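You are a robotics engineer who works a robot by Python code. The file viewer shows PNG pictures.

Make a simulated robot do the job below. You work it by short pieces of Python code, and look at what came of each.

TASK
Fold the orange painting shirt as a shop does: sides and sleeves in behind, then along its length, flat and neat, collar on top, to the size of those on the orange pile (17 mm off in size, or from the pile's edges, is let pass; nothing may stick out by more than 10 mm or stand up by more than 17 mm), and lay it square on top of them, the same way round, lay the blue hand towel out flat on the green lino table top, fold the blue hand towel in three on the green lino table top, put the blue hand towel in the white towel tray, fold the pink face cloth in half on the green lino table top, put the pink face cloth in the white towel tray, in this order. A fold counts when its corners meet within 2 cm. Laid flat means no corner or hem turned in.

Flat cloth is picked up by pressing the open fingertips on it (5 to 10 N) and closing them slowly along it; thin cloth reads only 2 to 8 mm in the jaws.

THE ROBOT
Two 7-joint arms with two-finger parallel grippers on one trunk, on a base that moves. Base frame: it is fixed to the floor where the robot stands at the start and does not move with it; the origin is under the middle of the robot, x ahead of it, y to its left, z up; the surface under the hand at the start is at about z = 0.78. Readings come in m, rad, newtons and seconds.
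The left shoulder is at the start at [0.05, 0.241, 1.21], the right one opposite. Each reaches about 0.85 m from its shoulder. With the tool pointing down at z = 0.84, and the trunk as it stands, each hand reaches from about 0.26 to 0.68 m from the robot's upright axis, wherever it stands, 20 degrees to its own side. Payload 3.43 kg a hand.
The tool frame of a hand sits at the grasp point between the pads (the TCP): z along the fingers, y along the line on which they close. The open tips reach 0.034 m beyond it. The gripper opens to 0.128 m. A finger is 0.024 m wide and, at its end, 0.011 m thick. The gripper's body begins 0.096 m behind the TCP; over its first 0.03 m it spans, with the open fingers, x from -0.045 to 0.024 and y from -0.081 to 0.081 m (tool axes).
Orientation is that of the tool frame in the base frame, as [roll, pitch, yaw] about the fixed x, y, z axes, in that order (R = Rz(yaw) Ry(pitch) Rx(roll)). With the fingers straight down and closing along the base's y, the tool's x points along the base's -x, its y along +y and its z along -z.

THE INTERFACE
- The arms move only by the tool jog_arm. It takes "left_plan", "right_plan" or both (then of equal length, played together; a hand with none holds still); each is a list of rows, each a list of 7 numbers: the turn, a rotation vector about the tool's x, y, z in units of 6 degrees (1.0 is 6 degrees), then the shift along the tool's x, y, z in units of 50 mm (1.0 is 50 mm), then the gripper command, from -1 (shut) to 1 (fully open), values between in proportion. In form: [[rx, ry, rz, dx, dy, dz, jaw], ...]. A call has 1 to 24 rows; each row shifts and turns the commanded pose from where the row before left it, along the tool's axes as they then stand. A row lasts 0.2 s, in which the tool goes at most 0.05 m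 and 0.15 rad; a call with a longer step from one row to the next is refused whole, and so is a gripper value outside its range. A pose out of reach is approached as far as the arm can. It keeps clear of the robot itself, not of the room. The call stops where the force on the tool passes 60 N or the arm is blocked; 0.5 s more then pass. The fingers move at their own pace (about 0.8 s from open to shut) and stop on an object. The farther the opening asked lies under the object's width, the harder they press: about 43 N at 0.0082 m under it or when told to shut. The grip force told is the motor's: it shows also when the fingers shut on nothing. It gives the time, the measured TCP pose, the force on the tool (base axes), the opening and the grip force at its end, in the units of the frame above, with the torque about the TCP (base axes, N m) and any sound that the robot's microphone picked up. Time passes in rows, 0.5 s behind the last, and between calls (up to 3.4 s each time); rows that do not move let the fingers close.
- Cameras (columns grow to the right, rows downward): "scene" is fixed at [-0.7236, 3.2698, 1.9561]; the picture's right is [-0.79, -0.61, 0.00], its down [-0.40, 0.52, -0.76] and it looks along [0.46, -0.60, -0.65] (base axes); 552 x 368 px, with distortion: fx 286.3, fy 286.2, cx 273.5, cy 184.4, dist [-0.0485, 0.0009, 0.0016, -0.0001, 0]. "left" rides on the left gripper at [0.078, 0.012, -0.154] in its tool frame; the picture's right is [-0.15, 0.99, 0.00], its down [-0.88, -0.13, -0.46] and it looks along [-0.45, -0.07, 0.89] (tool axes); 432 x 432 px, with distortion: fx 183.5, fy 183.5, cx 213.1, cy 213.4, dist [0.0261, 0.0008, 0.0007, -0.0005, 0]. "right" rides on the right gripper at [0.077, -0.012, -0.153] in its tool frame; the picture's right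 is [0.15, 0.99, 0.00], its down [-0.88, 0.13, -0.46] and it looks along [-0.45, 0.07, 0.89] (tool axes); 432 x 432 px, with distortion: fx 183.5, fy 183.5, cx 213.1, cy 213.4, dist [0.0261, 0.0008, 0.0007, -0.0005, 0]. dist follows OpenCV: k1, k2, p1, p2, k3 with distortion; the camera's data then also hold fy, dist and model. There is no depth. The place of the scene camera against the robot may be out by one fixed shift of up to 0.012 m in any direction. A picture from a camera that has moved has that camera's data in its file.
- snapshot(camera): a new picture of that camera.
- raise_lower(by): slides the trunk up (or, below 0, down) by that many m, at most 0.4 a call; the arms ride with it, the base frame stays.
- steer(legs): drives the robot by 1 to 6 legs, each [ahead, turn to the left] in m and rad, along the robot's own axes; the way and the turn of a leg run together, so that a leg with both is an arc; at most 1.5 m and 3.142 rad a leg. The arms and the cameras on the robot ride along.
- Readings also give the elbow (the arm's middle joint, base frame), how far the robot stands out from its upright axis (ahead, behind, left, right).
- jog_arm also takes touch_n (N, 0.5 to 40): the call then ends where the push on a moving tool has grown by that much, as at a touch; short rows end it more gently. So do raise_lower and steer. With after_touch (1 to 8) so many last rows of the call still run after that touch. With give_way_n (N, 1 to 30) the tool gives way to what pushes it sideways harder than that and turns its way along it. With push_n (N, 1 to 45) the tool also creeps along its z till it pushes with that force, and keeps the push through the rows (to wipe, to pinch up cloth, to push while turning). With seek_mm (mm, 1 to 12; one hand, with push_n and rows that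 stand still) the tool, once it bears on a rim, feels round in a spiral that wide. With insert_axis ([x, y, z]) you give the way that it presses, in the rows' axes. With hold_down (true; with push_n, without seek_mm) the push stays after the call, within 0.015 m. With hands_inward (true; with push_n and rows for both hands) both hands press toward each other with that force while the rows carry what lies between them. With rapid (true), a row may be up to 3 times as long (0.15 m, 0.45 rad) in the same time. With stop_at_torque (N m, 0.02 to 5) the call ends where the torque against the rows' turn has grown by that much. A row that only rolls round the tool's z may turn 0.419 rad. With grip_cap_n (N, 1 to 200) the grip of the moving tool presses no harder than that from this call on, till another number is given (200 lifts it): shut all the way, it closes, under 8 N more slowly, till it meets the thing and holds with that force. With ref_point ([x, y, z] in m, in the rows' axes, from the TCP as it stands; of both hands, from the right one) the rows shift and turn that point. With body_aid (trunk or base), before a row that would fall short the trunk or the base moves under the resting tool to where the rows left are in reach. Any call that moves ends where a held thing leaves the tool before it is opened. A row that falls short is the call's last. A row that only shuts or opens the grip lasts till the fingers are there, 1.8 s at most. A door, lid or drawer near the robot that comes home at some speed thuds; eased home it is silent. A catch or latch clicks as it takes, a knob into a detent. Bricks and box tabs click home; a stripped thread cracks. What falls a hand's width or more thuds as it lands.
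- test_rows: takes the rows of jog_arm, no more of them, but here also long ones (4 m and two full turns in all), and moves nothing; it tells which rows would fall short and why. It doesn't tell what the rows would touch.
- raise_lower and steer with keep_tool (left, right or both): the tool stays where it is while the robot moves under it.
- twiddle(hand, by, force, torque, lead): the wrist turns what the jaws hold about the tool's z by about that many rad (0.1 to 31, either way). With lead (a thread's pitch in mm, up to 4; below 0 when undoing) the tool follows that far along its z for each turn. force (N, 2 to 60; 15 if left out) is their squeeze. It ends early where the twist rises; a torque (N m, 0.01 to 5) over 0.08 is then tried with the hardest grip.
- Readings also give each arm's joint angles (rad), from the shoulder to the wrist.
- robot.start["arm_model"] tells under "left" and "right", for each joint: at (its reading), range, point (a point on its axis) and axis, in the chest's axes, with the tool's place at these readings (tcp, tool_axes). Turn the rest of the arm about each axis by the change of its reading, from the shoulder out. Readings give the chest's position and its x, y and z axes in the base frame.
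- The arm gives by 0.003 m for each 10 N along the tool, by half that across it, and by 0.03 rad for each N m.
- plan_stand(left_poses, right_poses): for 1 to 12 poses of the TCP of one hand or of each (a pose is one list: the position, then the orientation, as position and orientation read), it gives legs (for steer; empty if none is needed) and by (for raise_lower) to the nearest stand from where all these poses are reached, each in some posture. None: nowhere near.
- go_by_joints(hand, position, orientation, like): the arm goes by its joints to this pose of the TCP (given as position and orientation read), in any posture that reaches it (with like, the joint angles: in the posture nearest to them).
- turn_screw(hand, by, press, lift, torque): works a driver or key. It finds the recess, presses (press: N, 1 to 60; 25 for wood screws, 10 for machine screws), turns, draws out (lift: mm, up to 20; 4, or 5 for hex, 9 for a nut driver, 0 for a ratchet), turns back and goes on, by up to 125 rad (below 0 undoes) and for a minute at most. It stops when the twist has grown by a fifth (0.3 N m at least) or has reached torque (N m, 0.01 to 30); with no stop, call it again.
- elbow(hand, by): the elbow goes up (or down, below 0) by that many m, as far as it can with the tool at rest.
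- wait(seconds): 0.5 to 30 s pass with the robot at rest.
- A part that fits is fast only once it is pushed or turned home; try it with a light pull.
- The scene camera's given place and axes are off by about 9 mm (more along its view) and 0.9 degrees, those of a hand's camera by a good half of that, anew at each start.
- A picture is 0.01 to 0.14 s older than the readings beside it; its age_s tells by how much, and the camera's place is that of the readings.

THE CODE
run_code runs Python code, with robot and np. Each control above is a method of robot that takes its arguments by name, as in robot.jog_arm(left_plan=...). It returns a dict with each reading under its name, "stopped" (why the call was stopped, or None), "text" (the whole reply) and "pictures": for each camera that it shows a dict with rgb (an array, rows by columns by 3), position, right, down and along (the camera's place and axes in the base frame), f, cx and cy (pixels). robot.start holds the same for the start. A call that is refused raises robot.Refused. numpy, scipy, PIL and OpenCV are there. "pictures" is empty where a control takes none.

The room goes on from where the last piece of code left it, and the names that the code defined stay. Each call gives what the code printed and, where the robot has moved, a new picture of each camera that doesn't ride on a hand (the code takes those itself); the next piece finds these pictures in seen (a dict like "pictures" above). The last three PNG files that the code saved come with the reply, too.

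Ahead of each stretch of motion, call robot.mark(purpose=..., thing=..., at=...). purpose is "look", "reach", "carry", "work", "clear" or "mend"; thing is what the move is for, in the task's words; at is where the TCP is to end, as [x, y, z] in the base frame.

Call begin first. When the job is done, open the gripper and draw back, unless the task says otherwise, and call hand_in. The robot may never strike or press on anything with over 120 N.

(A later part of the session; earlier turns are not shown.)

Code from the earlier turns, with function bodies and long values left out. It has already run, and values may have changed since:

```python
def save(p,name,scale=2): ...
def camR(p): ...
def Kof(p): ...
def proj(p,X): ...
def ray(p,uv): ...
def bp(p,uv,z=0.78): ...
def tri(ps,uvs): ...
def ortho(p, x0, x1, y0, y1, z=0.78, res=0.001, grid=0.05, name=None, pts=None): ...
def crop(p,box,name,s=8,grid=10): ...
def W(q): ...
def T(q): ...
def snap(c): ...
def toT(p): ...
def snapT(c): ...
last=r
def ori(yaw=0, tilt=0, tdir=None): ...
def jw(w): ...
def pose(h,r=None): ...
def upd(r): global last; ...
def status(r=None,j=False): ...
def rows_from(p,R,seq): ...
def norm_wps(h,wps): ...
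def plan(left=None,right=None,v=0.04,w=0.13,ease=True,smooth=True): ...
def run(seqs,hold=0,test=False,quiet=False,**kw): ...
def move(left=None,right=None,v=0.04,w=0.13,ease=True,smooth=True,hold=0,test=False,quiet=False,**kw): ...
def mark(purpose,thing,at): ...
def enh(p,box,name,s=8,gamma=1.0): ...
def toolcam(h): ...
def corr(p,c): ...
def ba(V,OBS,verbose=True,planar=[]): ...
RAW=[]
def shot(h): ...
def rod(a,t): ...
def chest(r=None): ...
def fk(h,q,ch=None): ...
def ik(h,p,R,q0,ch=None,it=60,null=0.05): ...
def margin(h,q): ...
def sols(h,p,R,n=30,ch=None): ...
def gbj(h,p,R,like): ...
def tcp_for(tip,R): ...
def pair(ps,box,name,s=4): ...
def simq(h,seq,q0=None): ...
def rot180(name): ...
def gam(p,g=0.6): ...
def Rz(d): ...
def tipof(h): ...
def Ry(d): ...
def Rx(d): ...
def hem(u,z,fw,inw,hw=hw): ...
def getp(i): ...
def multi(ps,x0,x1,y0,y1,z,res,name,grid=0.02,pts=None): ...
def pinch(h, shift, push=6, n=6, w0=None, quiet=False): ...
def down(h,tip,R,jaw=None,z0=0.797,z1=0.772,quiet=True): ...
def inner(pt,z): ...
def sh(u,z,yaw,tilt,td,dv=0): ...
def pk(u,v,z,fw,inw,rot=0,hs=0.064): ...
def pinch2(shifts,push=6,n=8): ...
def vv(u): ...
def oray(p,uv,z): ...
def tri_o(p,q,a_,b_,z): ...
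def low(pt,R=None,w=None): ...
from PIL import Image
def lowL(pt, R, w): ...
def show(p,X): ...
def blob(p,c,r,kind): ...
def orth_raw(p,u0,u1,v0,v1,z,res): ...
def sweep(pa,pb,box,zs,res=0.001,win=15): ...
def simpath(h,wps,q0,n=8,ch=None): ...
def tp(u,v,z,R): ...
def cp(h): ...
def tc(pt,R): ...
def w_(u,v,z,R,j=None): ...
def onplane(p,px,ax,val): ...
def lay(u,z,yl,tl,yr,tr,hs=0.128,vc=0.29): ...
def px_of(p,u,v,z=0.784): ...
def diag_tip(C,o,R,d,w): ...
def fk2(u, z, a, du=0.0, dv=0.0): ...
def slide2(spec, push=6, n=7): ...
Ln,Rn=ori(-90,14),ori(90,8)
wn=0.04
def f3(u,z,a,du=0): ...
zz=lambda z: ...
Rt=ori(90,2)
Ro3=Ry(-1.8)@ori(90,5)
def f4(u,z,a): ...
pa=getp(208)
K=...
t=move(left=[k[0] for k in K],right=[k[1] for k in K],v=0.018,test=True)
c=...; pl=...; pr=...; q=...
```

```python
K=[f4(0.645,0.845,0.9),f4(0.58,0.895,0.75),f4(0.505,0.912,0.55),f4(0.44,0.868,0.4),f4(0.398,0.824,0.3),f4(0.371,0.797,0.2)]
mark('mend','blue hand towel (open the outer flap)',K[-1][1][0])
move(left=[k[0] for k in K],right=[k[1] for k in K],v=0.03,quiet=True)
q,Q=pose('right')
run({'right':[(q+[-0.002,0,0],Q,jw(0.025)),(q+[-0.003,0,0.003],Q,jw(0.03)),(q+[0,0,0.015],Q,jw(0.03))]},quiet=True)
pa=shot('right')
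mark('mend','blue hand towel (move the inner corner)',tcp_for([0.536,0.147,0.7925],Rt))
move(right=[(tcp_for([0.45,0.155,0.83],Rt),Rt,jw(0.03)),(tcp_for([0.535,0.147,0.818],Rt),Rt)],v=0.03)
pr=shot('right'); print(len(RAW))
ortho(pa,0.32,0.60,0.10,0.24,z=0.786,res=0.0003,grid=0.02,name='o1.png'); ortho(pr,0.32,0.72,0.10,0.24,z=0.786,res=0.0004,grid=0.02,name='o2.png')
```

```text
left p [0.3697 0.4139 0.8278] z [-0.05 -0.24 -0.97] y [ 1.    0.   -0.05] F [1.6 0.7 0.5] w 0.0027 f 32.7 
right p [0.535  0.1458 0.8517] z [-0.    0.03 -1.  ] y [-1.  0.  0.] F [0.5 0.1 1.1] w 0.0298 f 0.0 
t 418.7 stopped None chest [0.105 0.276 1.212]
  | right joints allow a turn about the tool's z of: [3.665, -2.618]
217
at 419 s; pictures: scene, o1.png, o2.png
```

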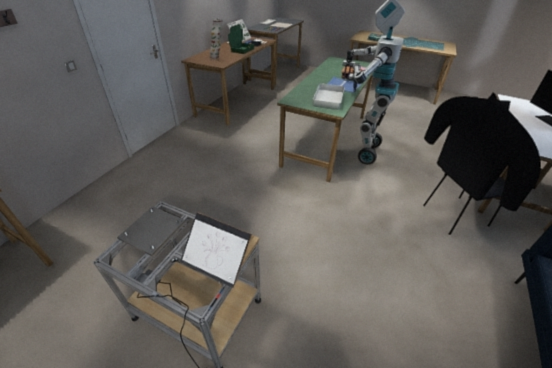

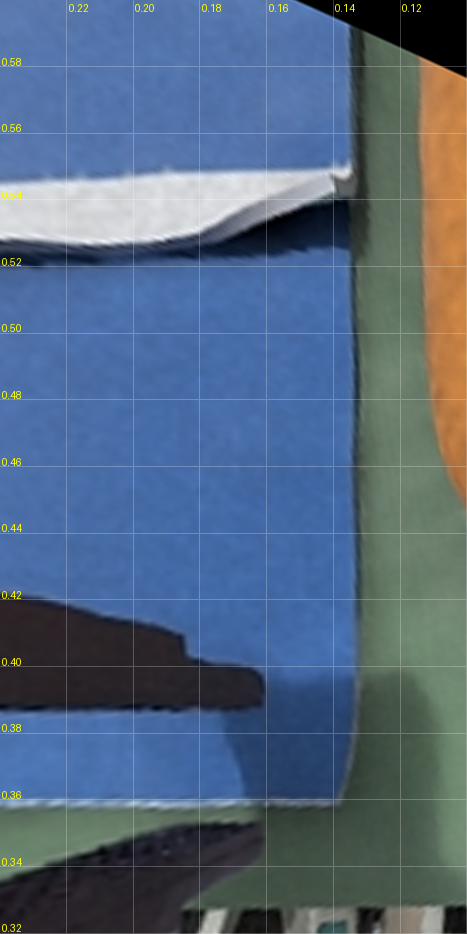

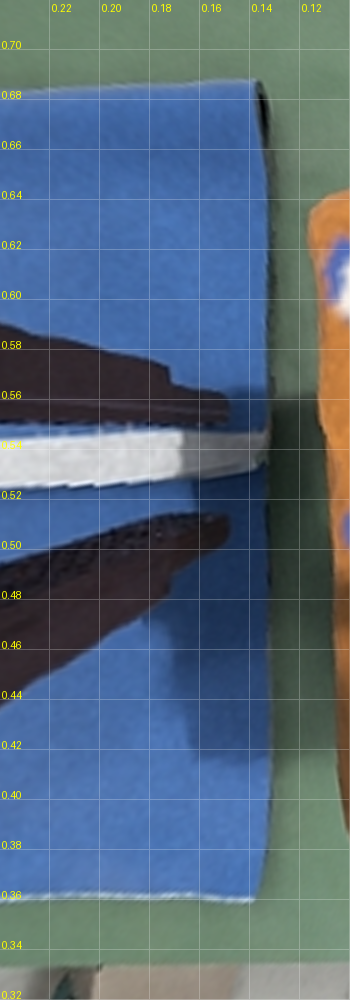

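```python
q=tcp_for([0.535,0.145,0.7925],Rt); Rb1=Ry(-30)@Rt; Rb2=Ry(-58)@Rt
wp=[(tcp_for([0.548,0.146,0.818],Ry(-15)@Rt),Ry(-15)@Rt),(tcp_for([0.585,0.15,0.858],Rb2),Rb2)]
wp2=[(tcp_for([0.563,0.15,0.852],Ry(-50)@Rt),Ry(-50)@Rt),(tcp_for([0.54,0.147,0.822],Ry(-32)@Rt),Ry(-32)@Rt),(tcp_for([0.5255,0.145,0.799],Ry(-15)@Rt),Ry(-15)@Rt)]
t=move(right=[(q,Rt)]+wp+wp2,test=True)
if 'short' not in t['text']:
    move(right=[(q,Rt)],v=0.012,quiet=True)
    run({'right':[(q,Rt,jw(0.02)),(q,Rt,jw(0.012)),(q,Rt,-1),(q,Rt,-1),(q,Rt,-1)]})
    if last['right_gripper_width']>0.0012:
        move(right=wp,v=0.016,w=0.13,quiet=True)
        pa=shot('right'); crop(pa,(120,120,320,260),'c.png',s=5,grid=20)
        move(right=wp2,v=0.014,w=0.12)
        q,Q=pose('right')
        run({'right':[(q,Q,jw(0.02)),(q+[0,0,0.002],Q,jw(0.03)),(q+[-0.002,0.002,0.022],Q,jw(0.04))]},quiet=True)
        pr=shot('right'); ortho(pr,0.32,0.72,0.10,0.26,z=0.786,res=0.0004,grid=0.02,name='o2.png'); crop(pr,(150,130,290,220),'c2.png',s=8,grid=10); print(len(RAW))
```

```text
TEST 16 every row is in reach
left p [0.3697 0.414  0.8278] z [-0.05 -0.24 -0.97] y [ 1.    0.   -0.05] F [1.  1.9 0.2] w 0.0027 f 32.1 
right p [0.535  0.144  0.8267] z [ 0.    0.04 -1.  ] y [-1. -0. -0.] F [-1.5  0.3  0.4] w 0.0032 f 6.7 
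t 425.9 stopped None chest [0.105 0.276 1.212]
  | right joints allow a turn about the tool's z of: [3.84, -2.618]
left p [0.3697 0.4139 0.8278] z [-0.05 -0.24 -0.97] y [ 1.    0.   -0.05] F [-0.4  0.1 -1.4] w 0.0027 f 32.7 
right p [0.5174 0.144  0.8312] z [ 0.26  0.04 -0.97] y [-0.97  0.   -0.26] F [0.7 0.9 2.2] w 0.0032 f 6.4 
t 430.3 stopped None chest [0.105 0.276 1.212]
  | right joints allow a turn about the tool's z of: [4.189, -3.316]
219
at 432 s; pictures: scene, c.png, o2.png, c2.png
```

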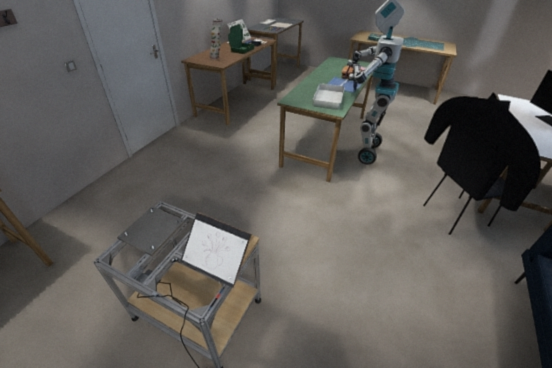

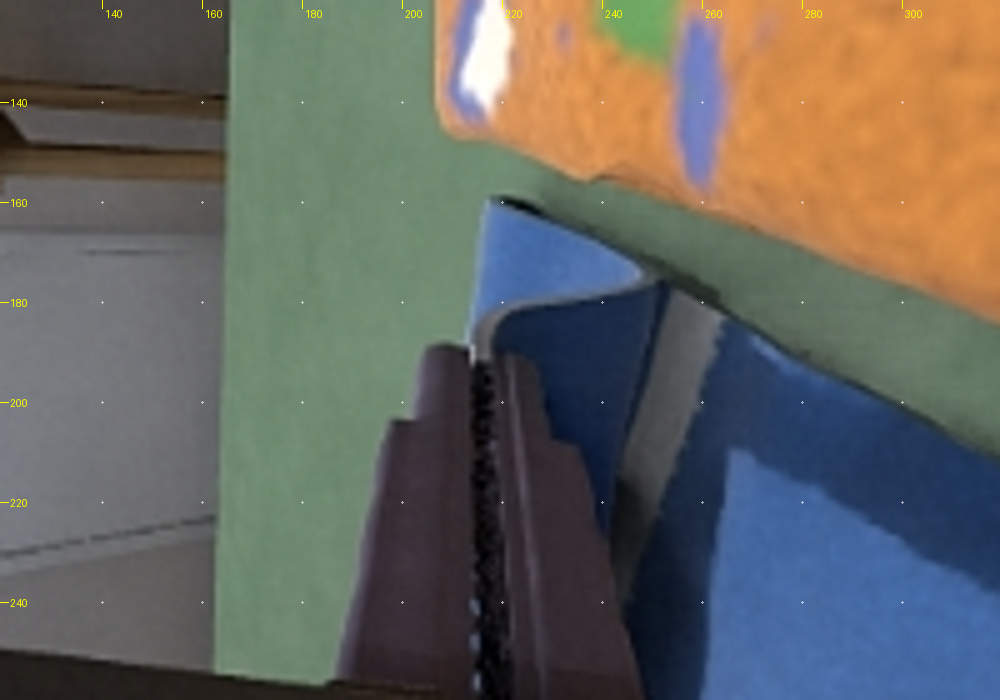

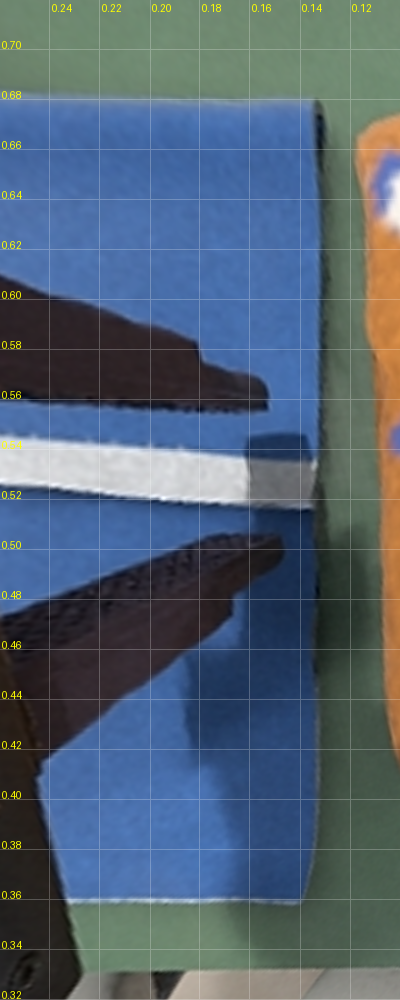

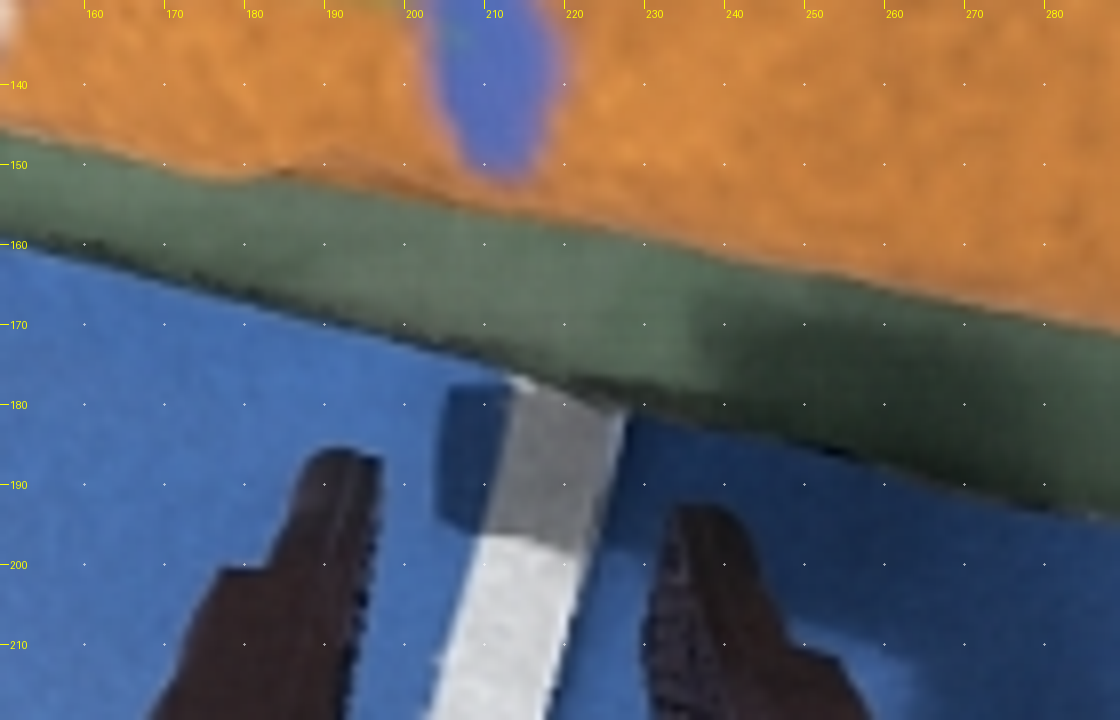

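```python
q,Q=pose('right'); w3=0.10; t_=np.array([0.501+w3/2,0.17])
mark('mend','blue hand towel (set the inner flap to a third)',tcp_for([*t_,0.787],Ro3))
move(right=[(tcp_for([0.545,0.165,0.82],Ro3),Ro3,jw(w3)),(tcp_for([*t_,0.808],Ro3),Ro3,jw(w3)),(tcp_for([*t_,0.798],Ro3),Ro3,jw(w3))],v=0.012,w=0.08,quiet=True)
r=move(right=[(tcp_for([*t_,0.78],Ro3),Ro3)],v=0.004,ease=False,touch_n=5,quiet=True); print(tipof('right').round(4),r['stopped'] is not None)
slide2({'right':(w3+0.014,[0.007,0,0])},push=6,n=4)
pa=shot('right'); ortho(pa,0.33,0.72,0.08,0.30,z=0.786,res=0.0004,grid=0.02,name='o1.png')
q,Q=pose('right'); nr=np.array([0.365,0.16])
mark('reach','blue hand towel (near right corner)',tcp_for([*nr,0.786],Rn))
move(right=[(q+[0,0,0.025],Q),(tcp_for([0.47,0.166,0.835],ori(90,6)),ori(90,6),jw(wn)),(tcp_for([nr[0]+0.006,nr[1],0.818],Rn),Rn,jw(wn)),(tcp_for([*nr,0.798],Rn),Rn,jw(wn))],v=0.03)
pr=shot('right'); pl=shot('left'); ortho(pr,0.32,0.60,0.10,0.24,z=0.786,res=0.0003,grid=0.02,name='o2.png'); ortho(pl,0.32,0.62,0.30,0.48,z=0.786,res=0.0003,grid=0.02,name='o3.png'); print(len(RAW))
```

```text
[0.5507 0.1704 0.7872] True
left p [0.3694 0.4141 0.8279] z [-0.05 -0.24 -0.97] y [ 1.    0.   -0.05] F [1.  0.4 1. ] w 0.0027 f 32.4 
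right p [0.556  0.1677 0.82  ] z [ 0.03  0.09 -1.  ] y [-1.   -0.   -0.03] F [-2.9 -0.5  7. ] w 0.114 f 0.0 
t 436.5 stopped None chest [0.104 0.276 1.213]
  | right joints allow a turn about the tool's z of: [4.363, -2.618]
left p [0.3697 0.414  0.8278] z [-0.05 -0.24 -0.97] y [ 1.    0.   -0.05] F [1.9 2.2 0.7] w 0.0027 f 32.8 
right p [0.3658 0.1546 0.8284] z [-0.    0.14 -0.99] y [-1.  0.  0.] F [-2.2 -0.2  0.2] w 0.0402 f 0.1 
t 438.8 stopped None chest [0.105 0.276 1.213]
  | right joints allow a turn about the tool's z of: [3.665, -3.491]
222
at 439 s; pictures: scene, o1.png, o2.png, o3.png
```

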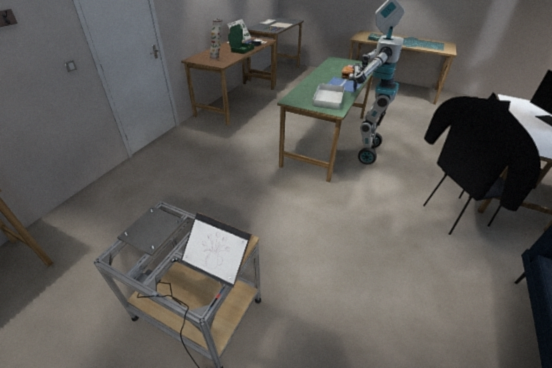

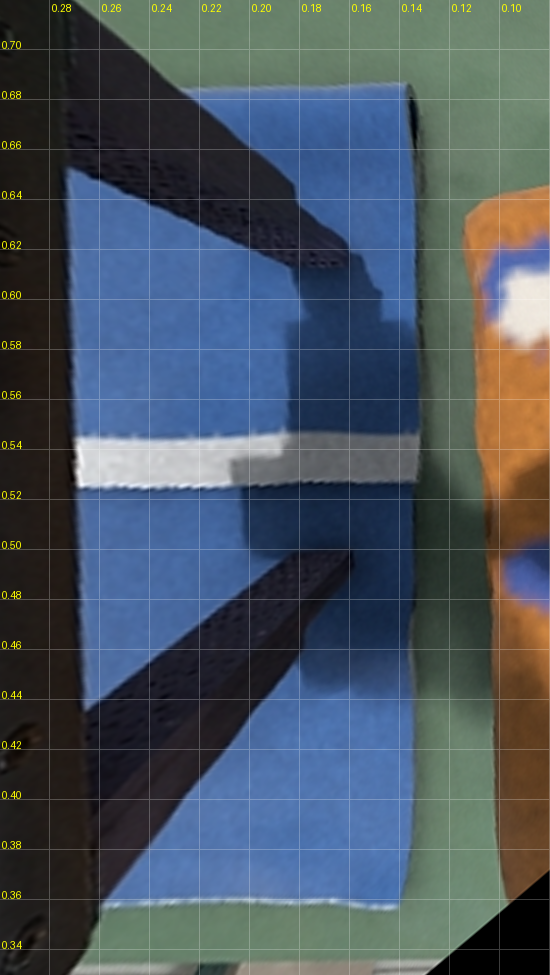

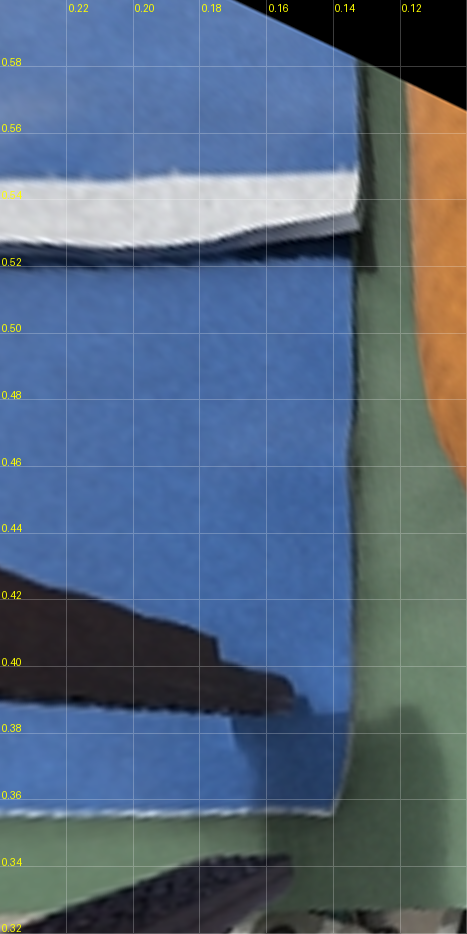

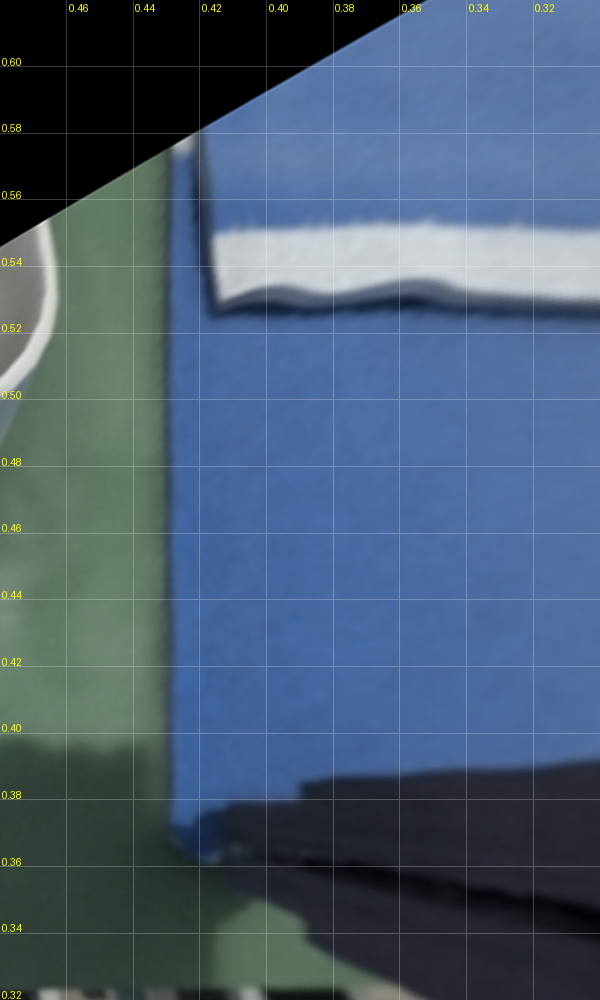

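```python
nr=np.array([0.363,0.159])
r=move(right=[(tcp_for([*nr,0.793],Rn),Rn),(tcp_for([*nr,0.777],Rn),Rn)],v=0.004,ease=False,touch_n=5,quiet=True); print(tipof('right').round(4),r['stopped'] is not None)
mark('work','blue hand towel (pinch up the near edge)',pose('right')[0]+[0.018,0,0])
pinch2({'right':[0.018,0,0]},push=6,n=7)
pr=shot('right'); crop(pr,(140,110,290,240),'c2.png',s=6,grid=10); print(cp('left'),cp('right'))
```

```text
[0.3633 0.1599 0.7855] True
left p [0.3695 0.414  0.8278] z [-0.05 -0.24 -0.97] y [ 1.    0.   -0.05] F [-0.7  0.1  0. ] w 0.0027 f 32.5 
right p [0.3803 0.1557 0.8185] z [ 0.01  0.14 -0.99] y [-1.   -0.   -0.01] F [-2.1 -0.2  7.8] w 0.0059 f 5.6 
t 442.8 stopped None chest [0.105 0.276 1.213]
  | right joints allow a turn about the tool's z of: [3.84, -3.491]
[0.36804087 0.41373843 0.7980039 ] [0.38043245 0.15277086 0.78881321]
at 443 s; pictures: scene, c2.png
```

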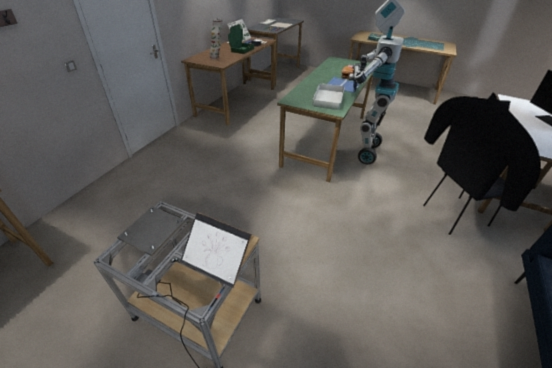

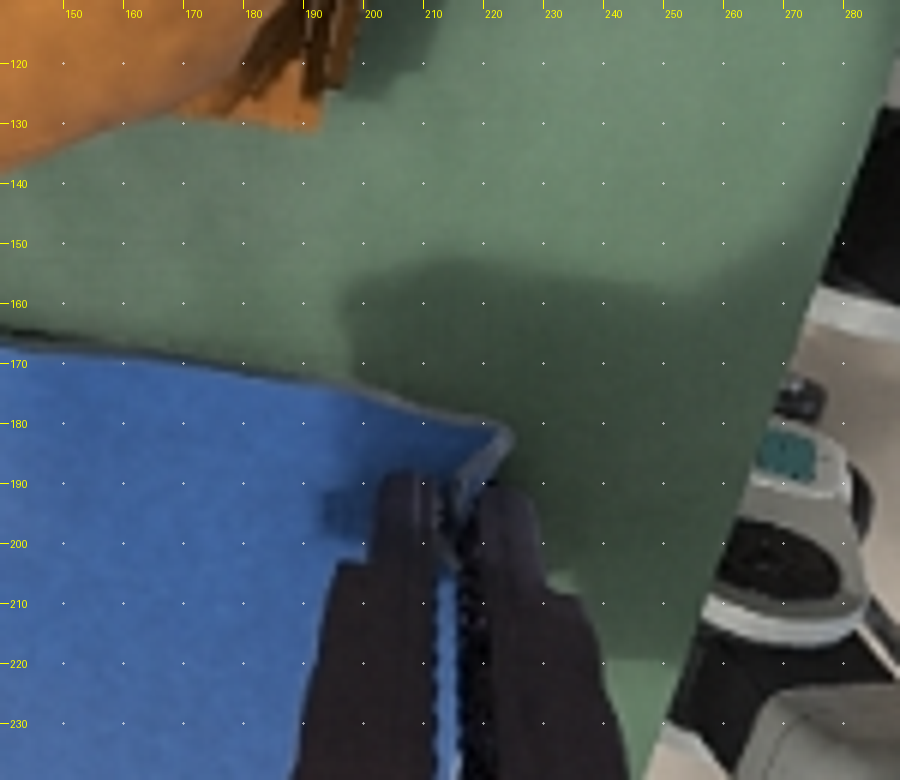

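```python
def f5(u,z,a):
    Ql,Qr=Ry(2+10*a)@ori(-90,14),Ry(12*a)@ori(90,8)
    return (tc([u-0.008+0.011*a,0.4137-0.004*a,z+0.003*(1-a)],Ql),Ql),(tc([u+0.002-0.004*a,0.153-0.002*a,z],Qr),Qr)
K=[f5(0.383,0.812,0.03),f5(0.41,0.855,0.14),f5(0.465,0.90,0.35),f5(0.535,0.916,0.58),f5(0.603,0.885,0.8),f5(0.648,0.845,0.94),f5(0.672,0.813,1)]
t=move(left=[k[0] for k in K],right=[k[1] for k in K],v=0.024,test=True)
if 'short' not in t['text']:
    mark('work','blue hand towel (fold the near third over)',K[-1][1][0])
    move(left=[k[0] for k in K],right=[k[1] for k in K],v=0.024)
    pl=shot('left'); pr=shot('right')
    ortho(pl,0.45,0.75,0.26,0.48,z=0.793,res=0.0003,grid=0.02,name='o1.png'); ortho(pr,0.45,0.75,0.08,0.30,z=0.793,res=0.0003,grid=0.02,name='o2.png')
    c=proj(pr,np.array([0.545,0.139,0.797]))[0]
    q=dict(pr); q['rgb']=np.clip(255*(pr['rgb']/255.)**0.6,0,255).astype(np.uint8)
    crop(q,(int(c[0])-35,int(c[1])-20,int(c[0])+35,int(c[1])+20),'c.png',s=16,grid=5)
```

```text
TEST 18 every row is in reach
left p [0.6814 0.4102 0.8414] z [-0.2  -0.24 -0.95] y [ 0.98  0.   -0.21] F [ 1.2 -0.2  0.6] w 0.0027 f 32.3 
right p [0.6775 0.1539 0.838 ] z [-0.21  0.14 -0.97] y [-0.98 -0.    0.21] F [ 1.2  1.5 -0.3] w 0.0023 f 42.8 
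t 447.1 stopped None chest [0.105 0.276 1.213]
  | left joints allow a turn about the tool's z of: [1.745, -4.189] | right joints allow a turn about the tool's z of: [4.189, -1.745]
at 447 s; pictures: scene, o1.png, o2.png, c.png
```

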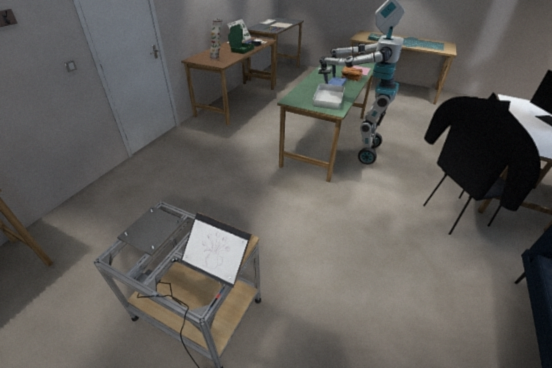

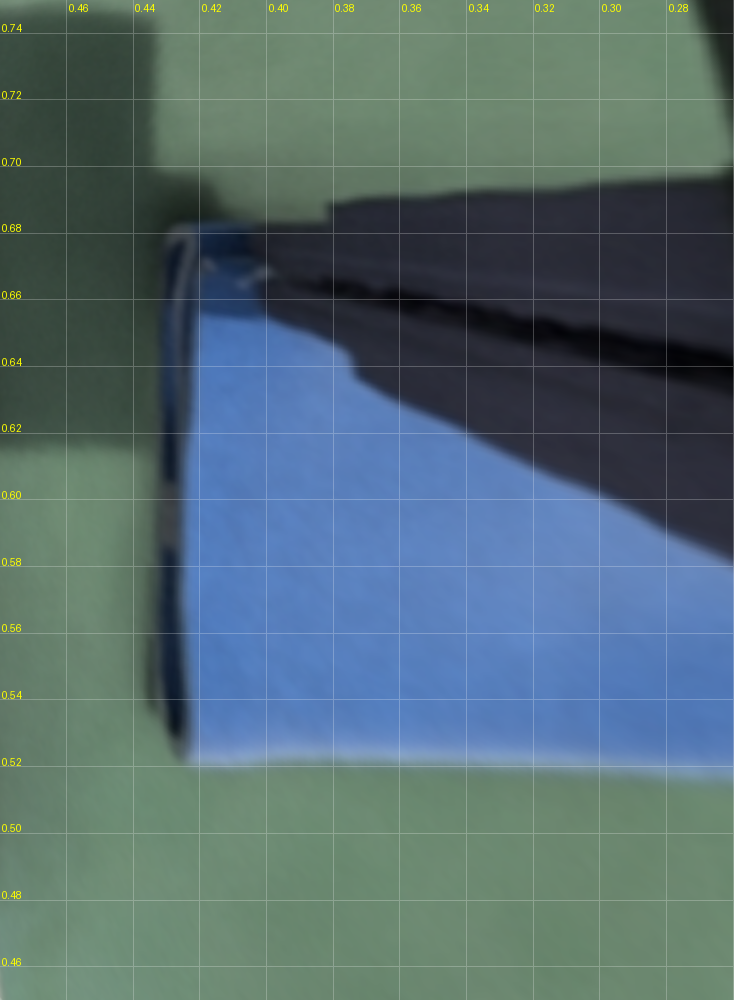

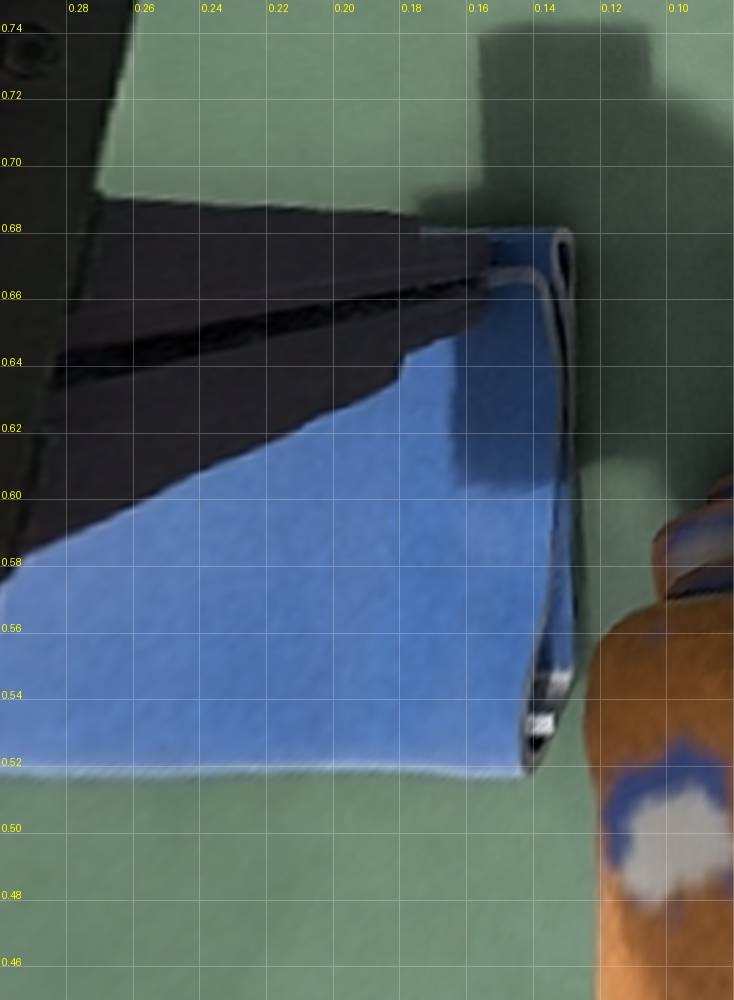

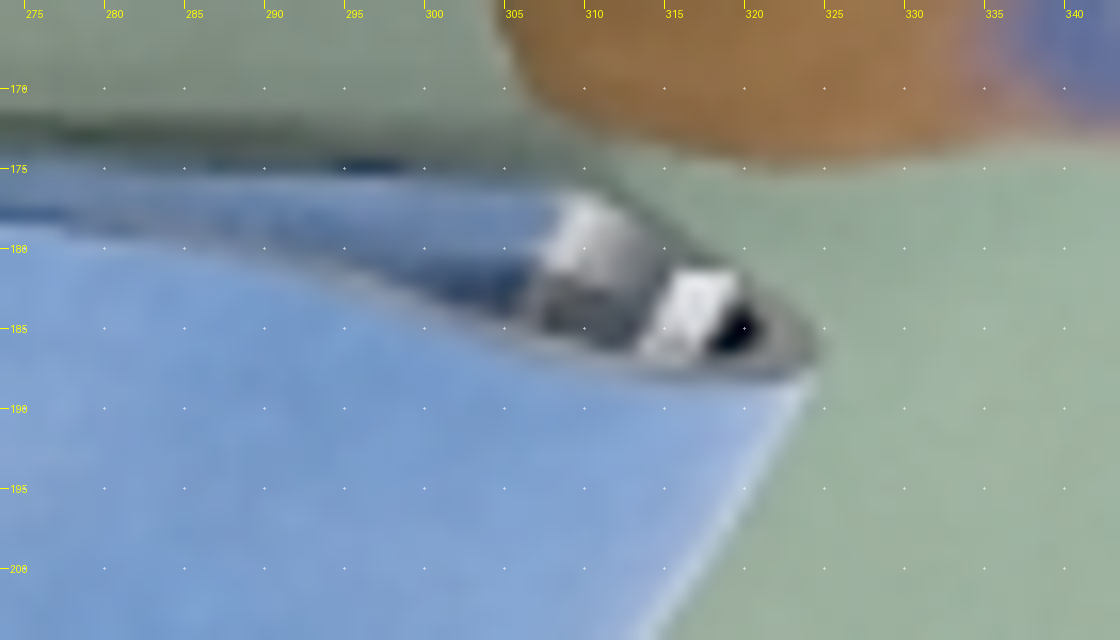

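```python
p,R=pose('left'); q,Q=pose('right')
mark('clear','blue hand towel',[0.66,0.18,0.90])
run({'left':[(p+[0.002,0,0],R,jw(0.025)),(p+[0.005,0,0.003],R,jw(0.045)),(p+[0.005,0,0.012],R,jw(0.05))],'right':[(q+[0.002,0,0],Q,jw(0.025)),(q+[0.005,0,0.003],Q,jw(0.045)),(q+[0.005,0,0.012],Q,jw(0.05))]},quiet=True)
Lg,Rg=Ry(8)@ori(-90,8),Ry(8)@ori(90,6)
move(left=[(tcp_for([0.655,0.385,0.875],Lg),Lg,jw(0.10))],right=[(tcp_for([0.655,0.175,0.875],Rg),Rg,jw(0.10))],v=0.03)
pl=shot('left'); pr=shot('right'); print(len(RAW))
ortho(pl,0.48,0.72,0.10,0.48,z=0.798,res=0.0004,grid=0.02,name='o1.png'); ortho(pr,0.48,0.72,0.10,0.48,z=0.798,res=0.0004,grid=0.02,name='o2.png'); save(pl,'l.png')
```

```text
left p [0.6591 0.3898 0.9087] z [-0.14 -0.14 -0.98] y [ 0.99  0.   -0.14] F [ 1.8 -0.1  0.4] w 0.0997 f 0.1 
right p [0.6596 0.1715 0.9086] z [-0.14  0.1  -0.99] y [-0.99  0.    0.14] F [ 0.4 -0.2 -1.2] w 0.1004 f 0.0 
t 449.7 stopped None chest [0.105 0.276 1.214]
  | left joints allow a turn about the tool's z of: [2.094, -4.014] | right joints allow a turn about the tool's z of: [4.014, -2.094]
227
at 450 s; pictures: scene, o1.png, o2.png, l.png
```

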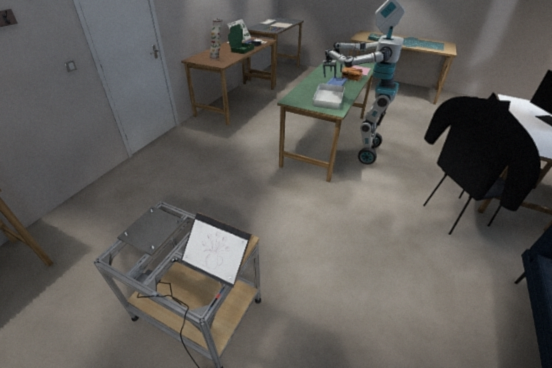

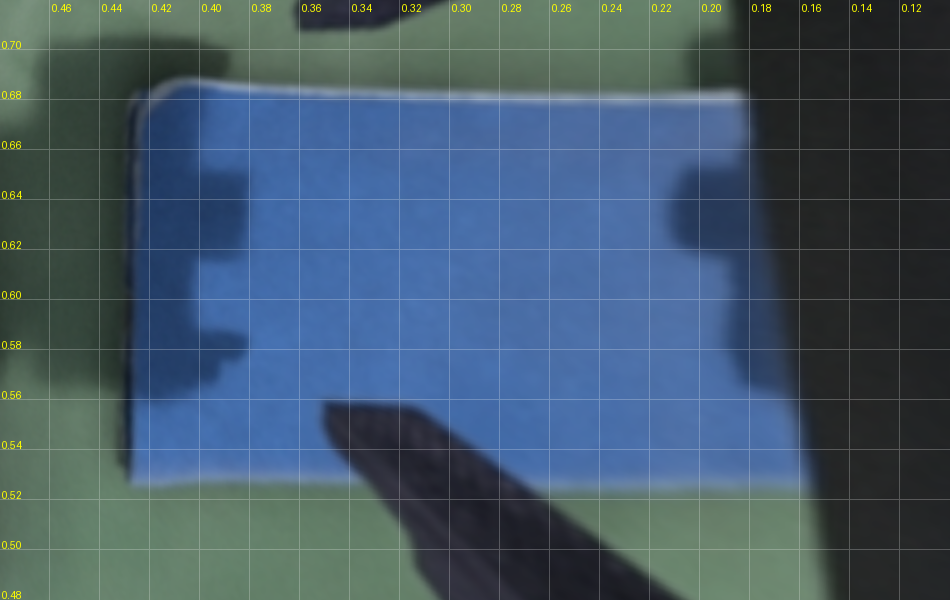

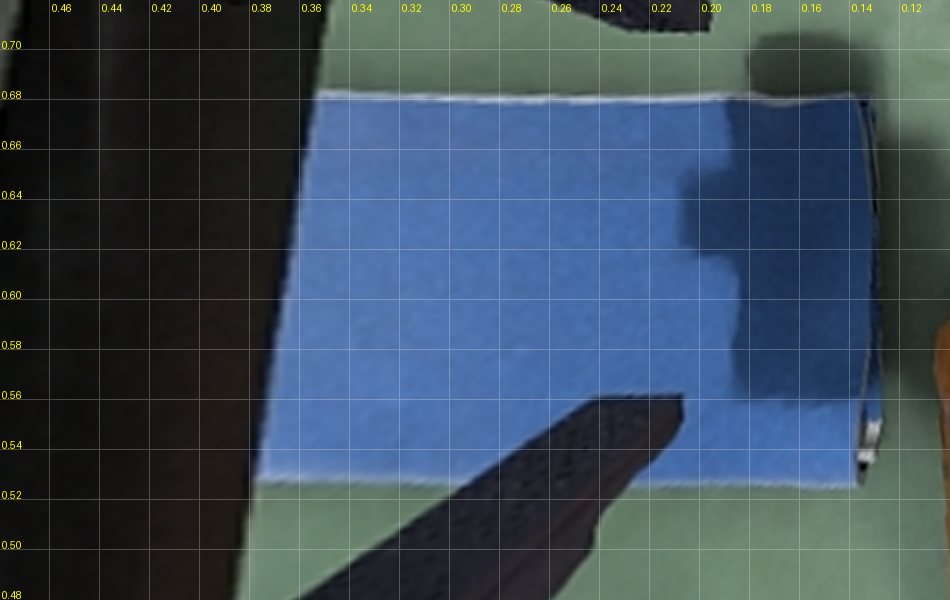

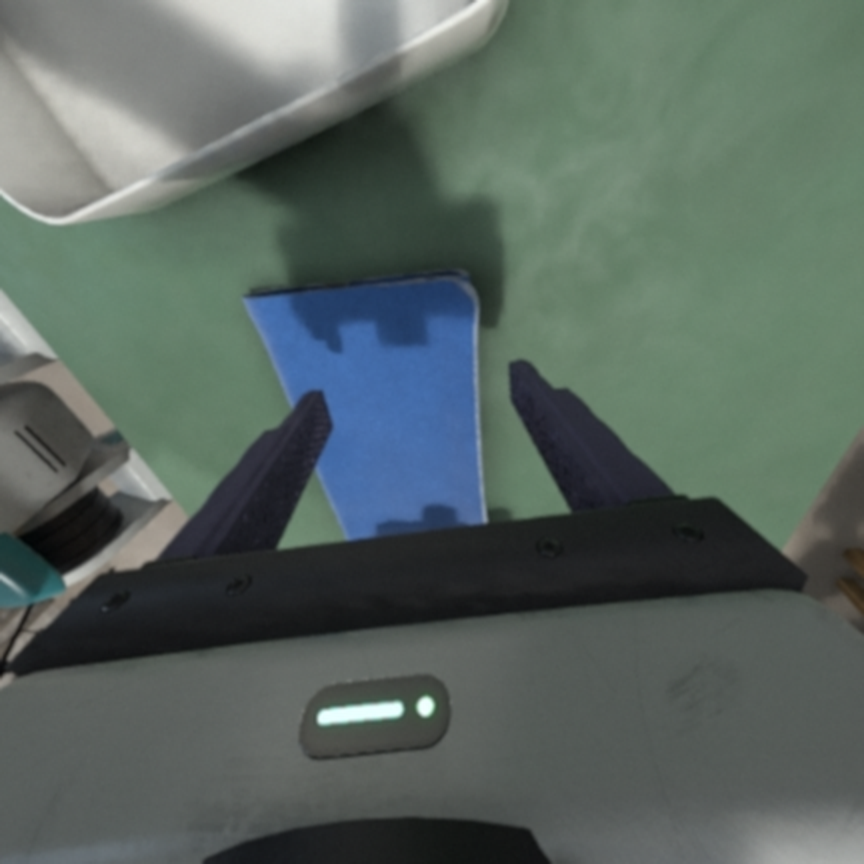

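```python
import inspect
status()
```

```text
left p [0.6591 0.3898 0.9087] z [-0.14 -0.14 -0.98] y [ 0.99  0.   -0.14] F [ 1.8 -0.1  0.4] w 0.0997 f 0.1 
right p [0.6596 0.1715 0.9086] z [-0.14  0.1  -0.99] y [-0.99  0.    0.14] F [ 0.4 -0.2 -1.2] w 0.1004 f 0.0 
t 449.7 stopped None chest [0.105 0.276 1.214]
  | left joints allow a turn about the tool's z of: [2.094, -4.014] | right joints allow a turn about the tool's z of: [4.014, -2.094]
at 450 s; pictures: none, as the robot has not moved
```

```python
pl=shot('left'); pr=shot('right'); ps=snapT('scene')
im=np.concatenate([pl['rgb'],pr['rgb']],1); Image.fromarray(im).resize((1728,864),Image.BICUBIC).save('a.png')
Image.fromarray(ps['rgb']).resize((1656,1104),Image.BICUBIC).save('b.png')
o1=ortho(pl,0.35,0.85,0.0,1.0,z=0.79,res=0.001,name='c.png')
print(pl['position'],pr['position'],ps['position'])
print(last['text'])
```

```text
[0.69128903 0.48589196 1.04549257] [0.69381685 0.07503984 1.05688858] [-0.15328621  3.34539868  1.9561    ]
time_s: 449.7
left_position: [0.5827, 0.4969, 0.9087]
left_orientation: [-3.002, 0.141, 1.763]
left_ft_force: [1.8, 0.2, 0.4]
left_torque: [-0.02, 0.18, 0.01]
left_gripper_width: 0.0997
left_finger_force: 0.1
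left_joint angles: [1.248, 0.26, -1.171, 0.997, 1.337, -1.676, -0.908]
left_elbow: [0.333, 0.653, 1.124]
right_position: [0.6205, 0.2819, 0.9086]
right_orientation: [3.0, 0.099, -1.417]
right_ft_force: [0.4, -0.1, -1.2]
right_torque: [0.02, 0.06, -0.27]
right_gripper_width: 0.1004
right_finger_force: 0.0
right_joint angles: [1.232, 0.288, -1.154, 1.042, 1.3, -1.709, -0.852]
right_elbow: [0.448, 0.049, 1.121]
left joints allow a turn about the tool's z of: [2.094, -4.014]
right joints allow a turn about the tool's z of: [4.014, -2.094]
trunk travel left (down, up): [-0.384, 0.017]
robot x, y, heading: [0.0566, 0.2898, 0.19]
stands out: [0.64, 0.28, 0.38, 0.38]
chest position: [0.056, 0.2899, 1.2135]
chest axes: [[0.9813, 0.1922, 0.0001], [-0.1922, 0.9813, 0.0], [-0.0001, 0.0, 1.0]]
at 450 s; pictures: a.png, b.png, c.png
```

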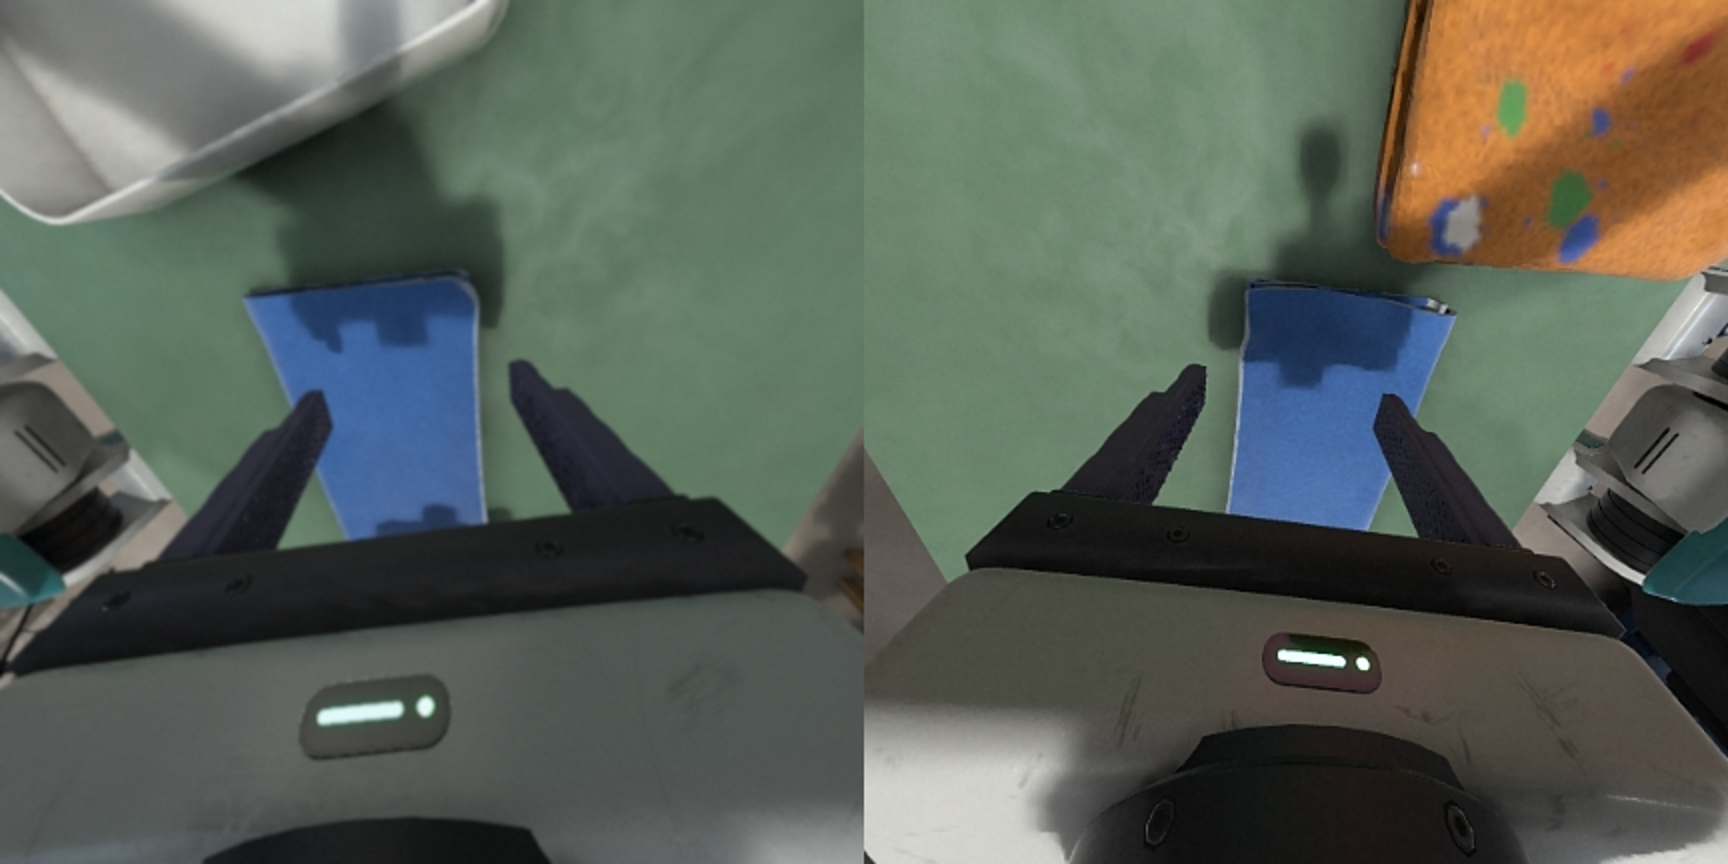

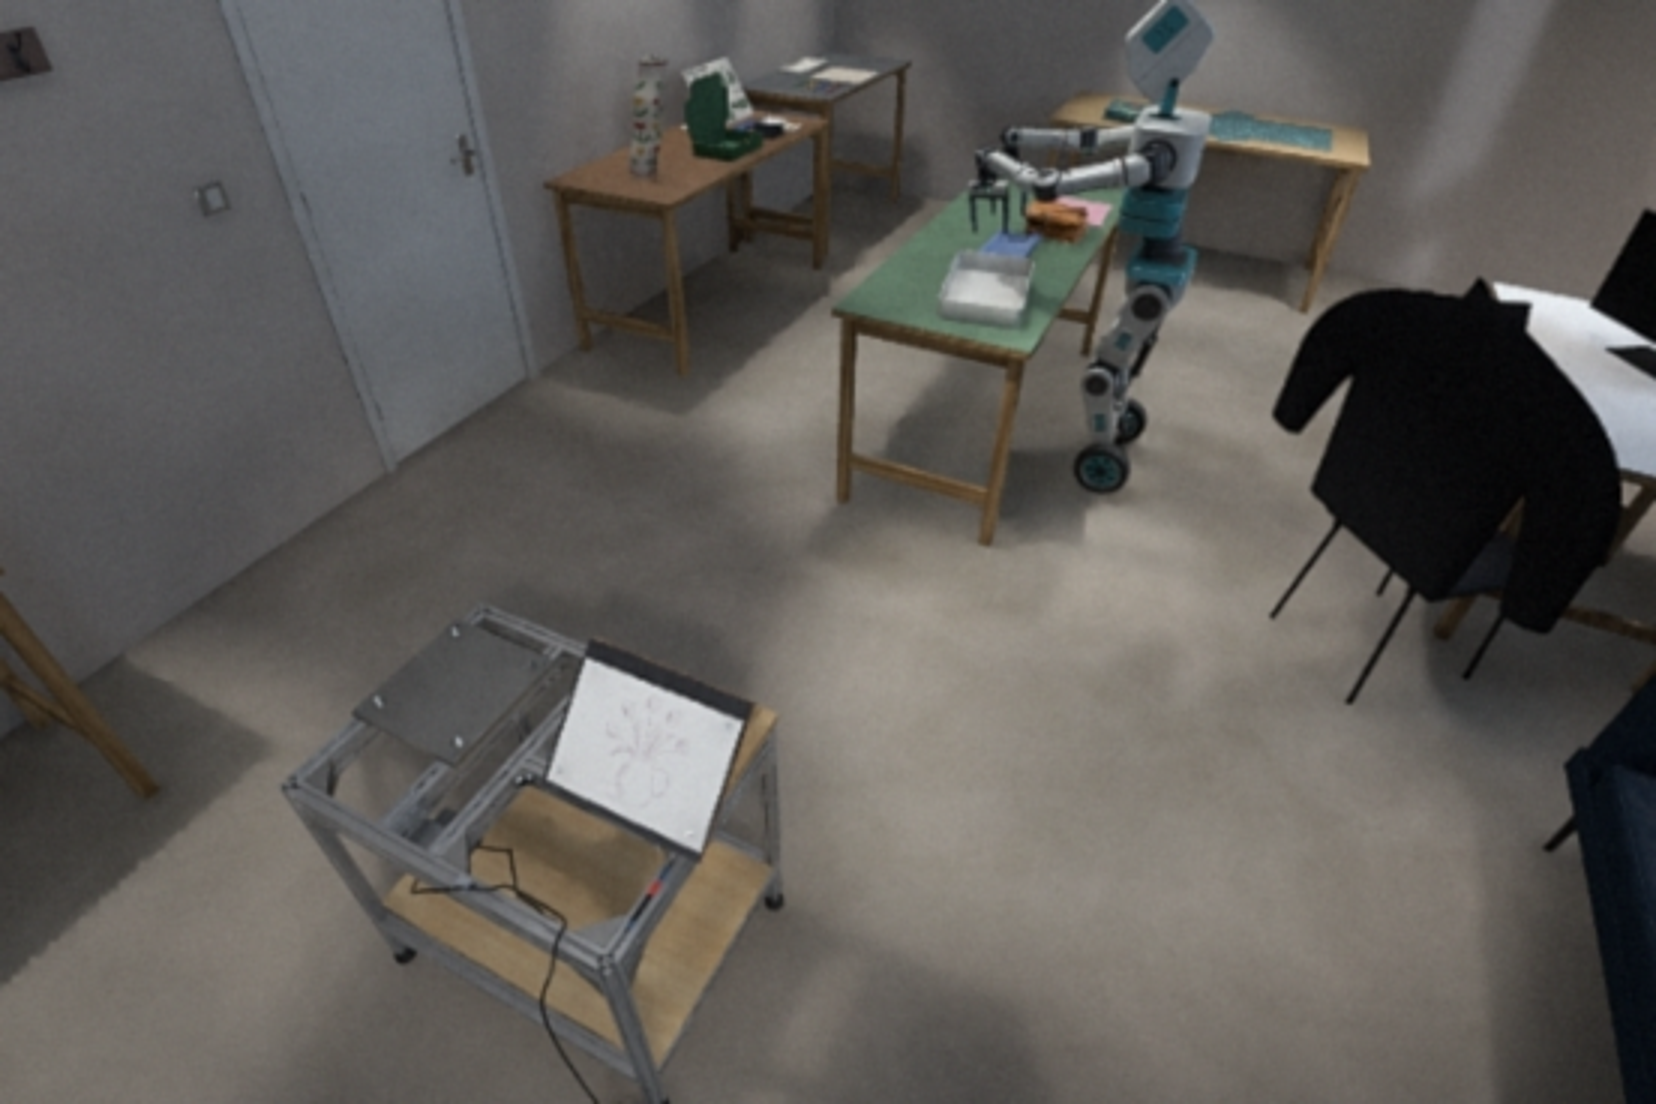

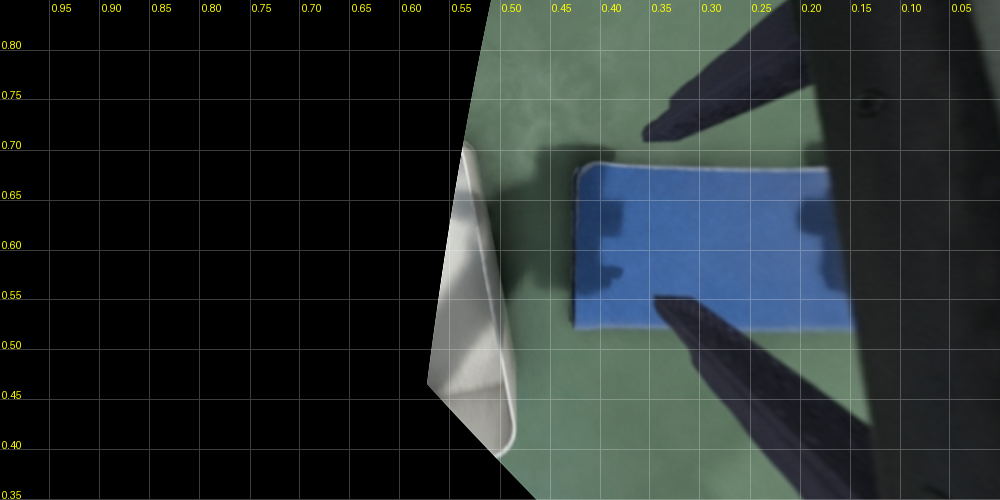

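```python
ortho(pl,0.50,0.72,0.22,0.46,z=0.797,res=0.0003,grid=0.02,name='a.png')
ortho(pr,0.50,0.72,0.10,0.34,z=0.797,res=0.0003,grid=0.02,name='b.png')
for lean in (12,14,16):
    Lp=Ry(lean)@ori(-90,6); Rp=Ry(lean)@ori(90,5)
    t=move(left=[w_(0.673,0.378,0.786,Lp,jw(0.047))],right=[w_(0.671,0.182,0.786,Rp,jw(0.047))],test=True)
```

```text
TEST 4 left hand would fall short: row 4 (row 4: the arm is stretched; short by 0.004 m and 0.0 rad; the last pose is in reach with the trunk moved by -0.05 m; with body_aid the robot looks for a place from which the rows are in reach)
TEST 4 left hand would fall short: row 4 (row 4: the arm is stretched; short by 0.016 m and 0.017 rad; the last pose is in reach with the trunk moved by -0.05 m; with body_aid the robot looks for a place from which the rows are in reach)
TEST 4 left hand would fall short: row 3, 4 (row 3: the arm is stretched; short by 0.009 m and 0.017 rad; the last pose is in reach with the trunk moved by -0.15 m; with body_aid the robot looks for a place from which the rows are in reach)
right hand would fall short: row 4 (row 4: the arm is stretched; short by 0.013 m and 0.017 rad; the last pose is in reach with the trunk moved by -0.05 m; with body_aid the robot looks for a place from which the rows are in reach)
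at 450 s; pictures: scene, a.png, b.png
```

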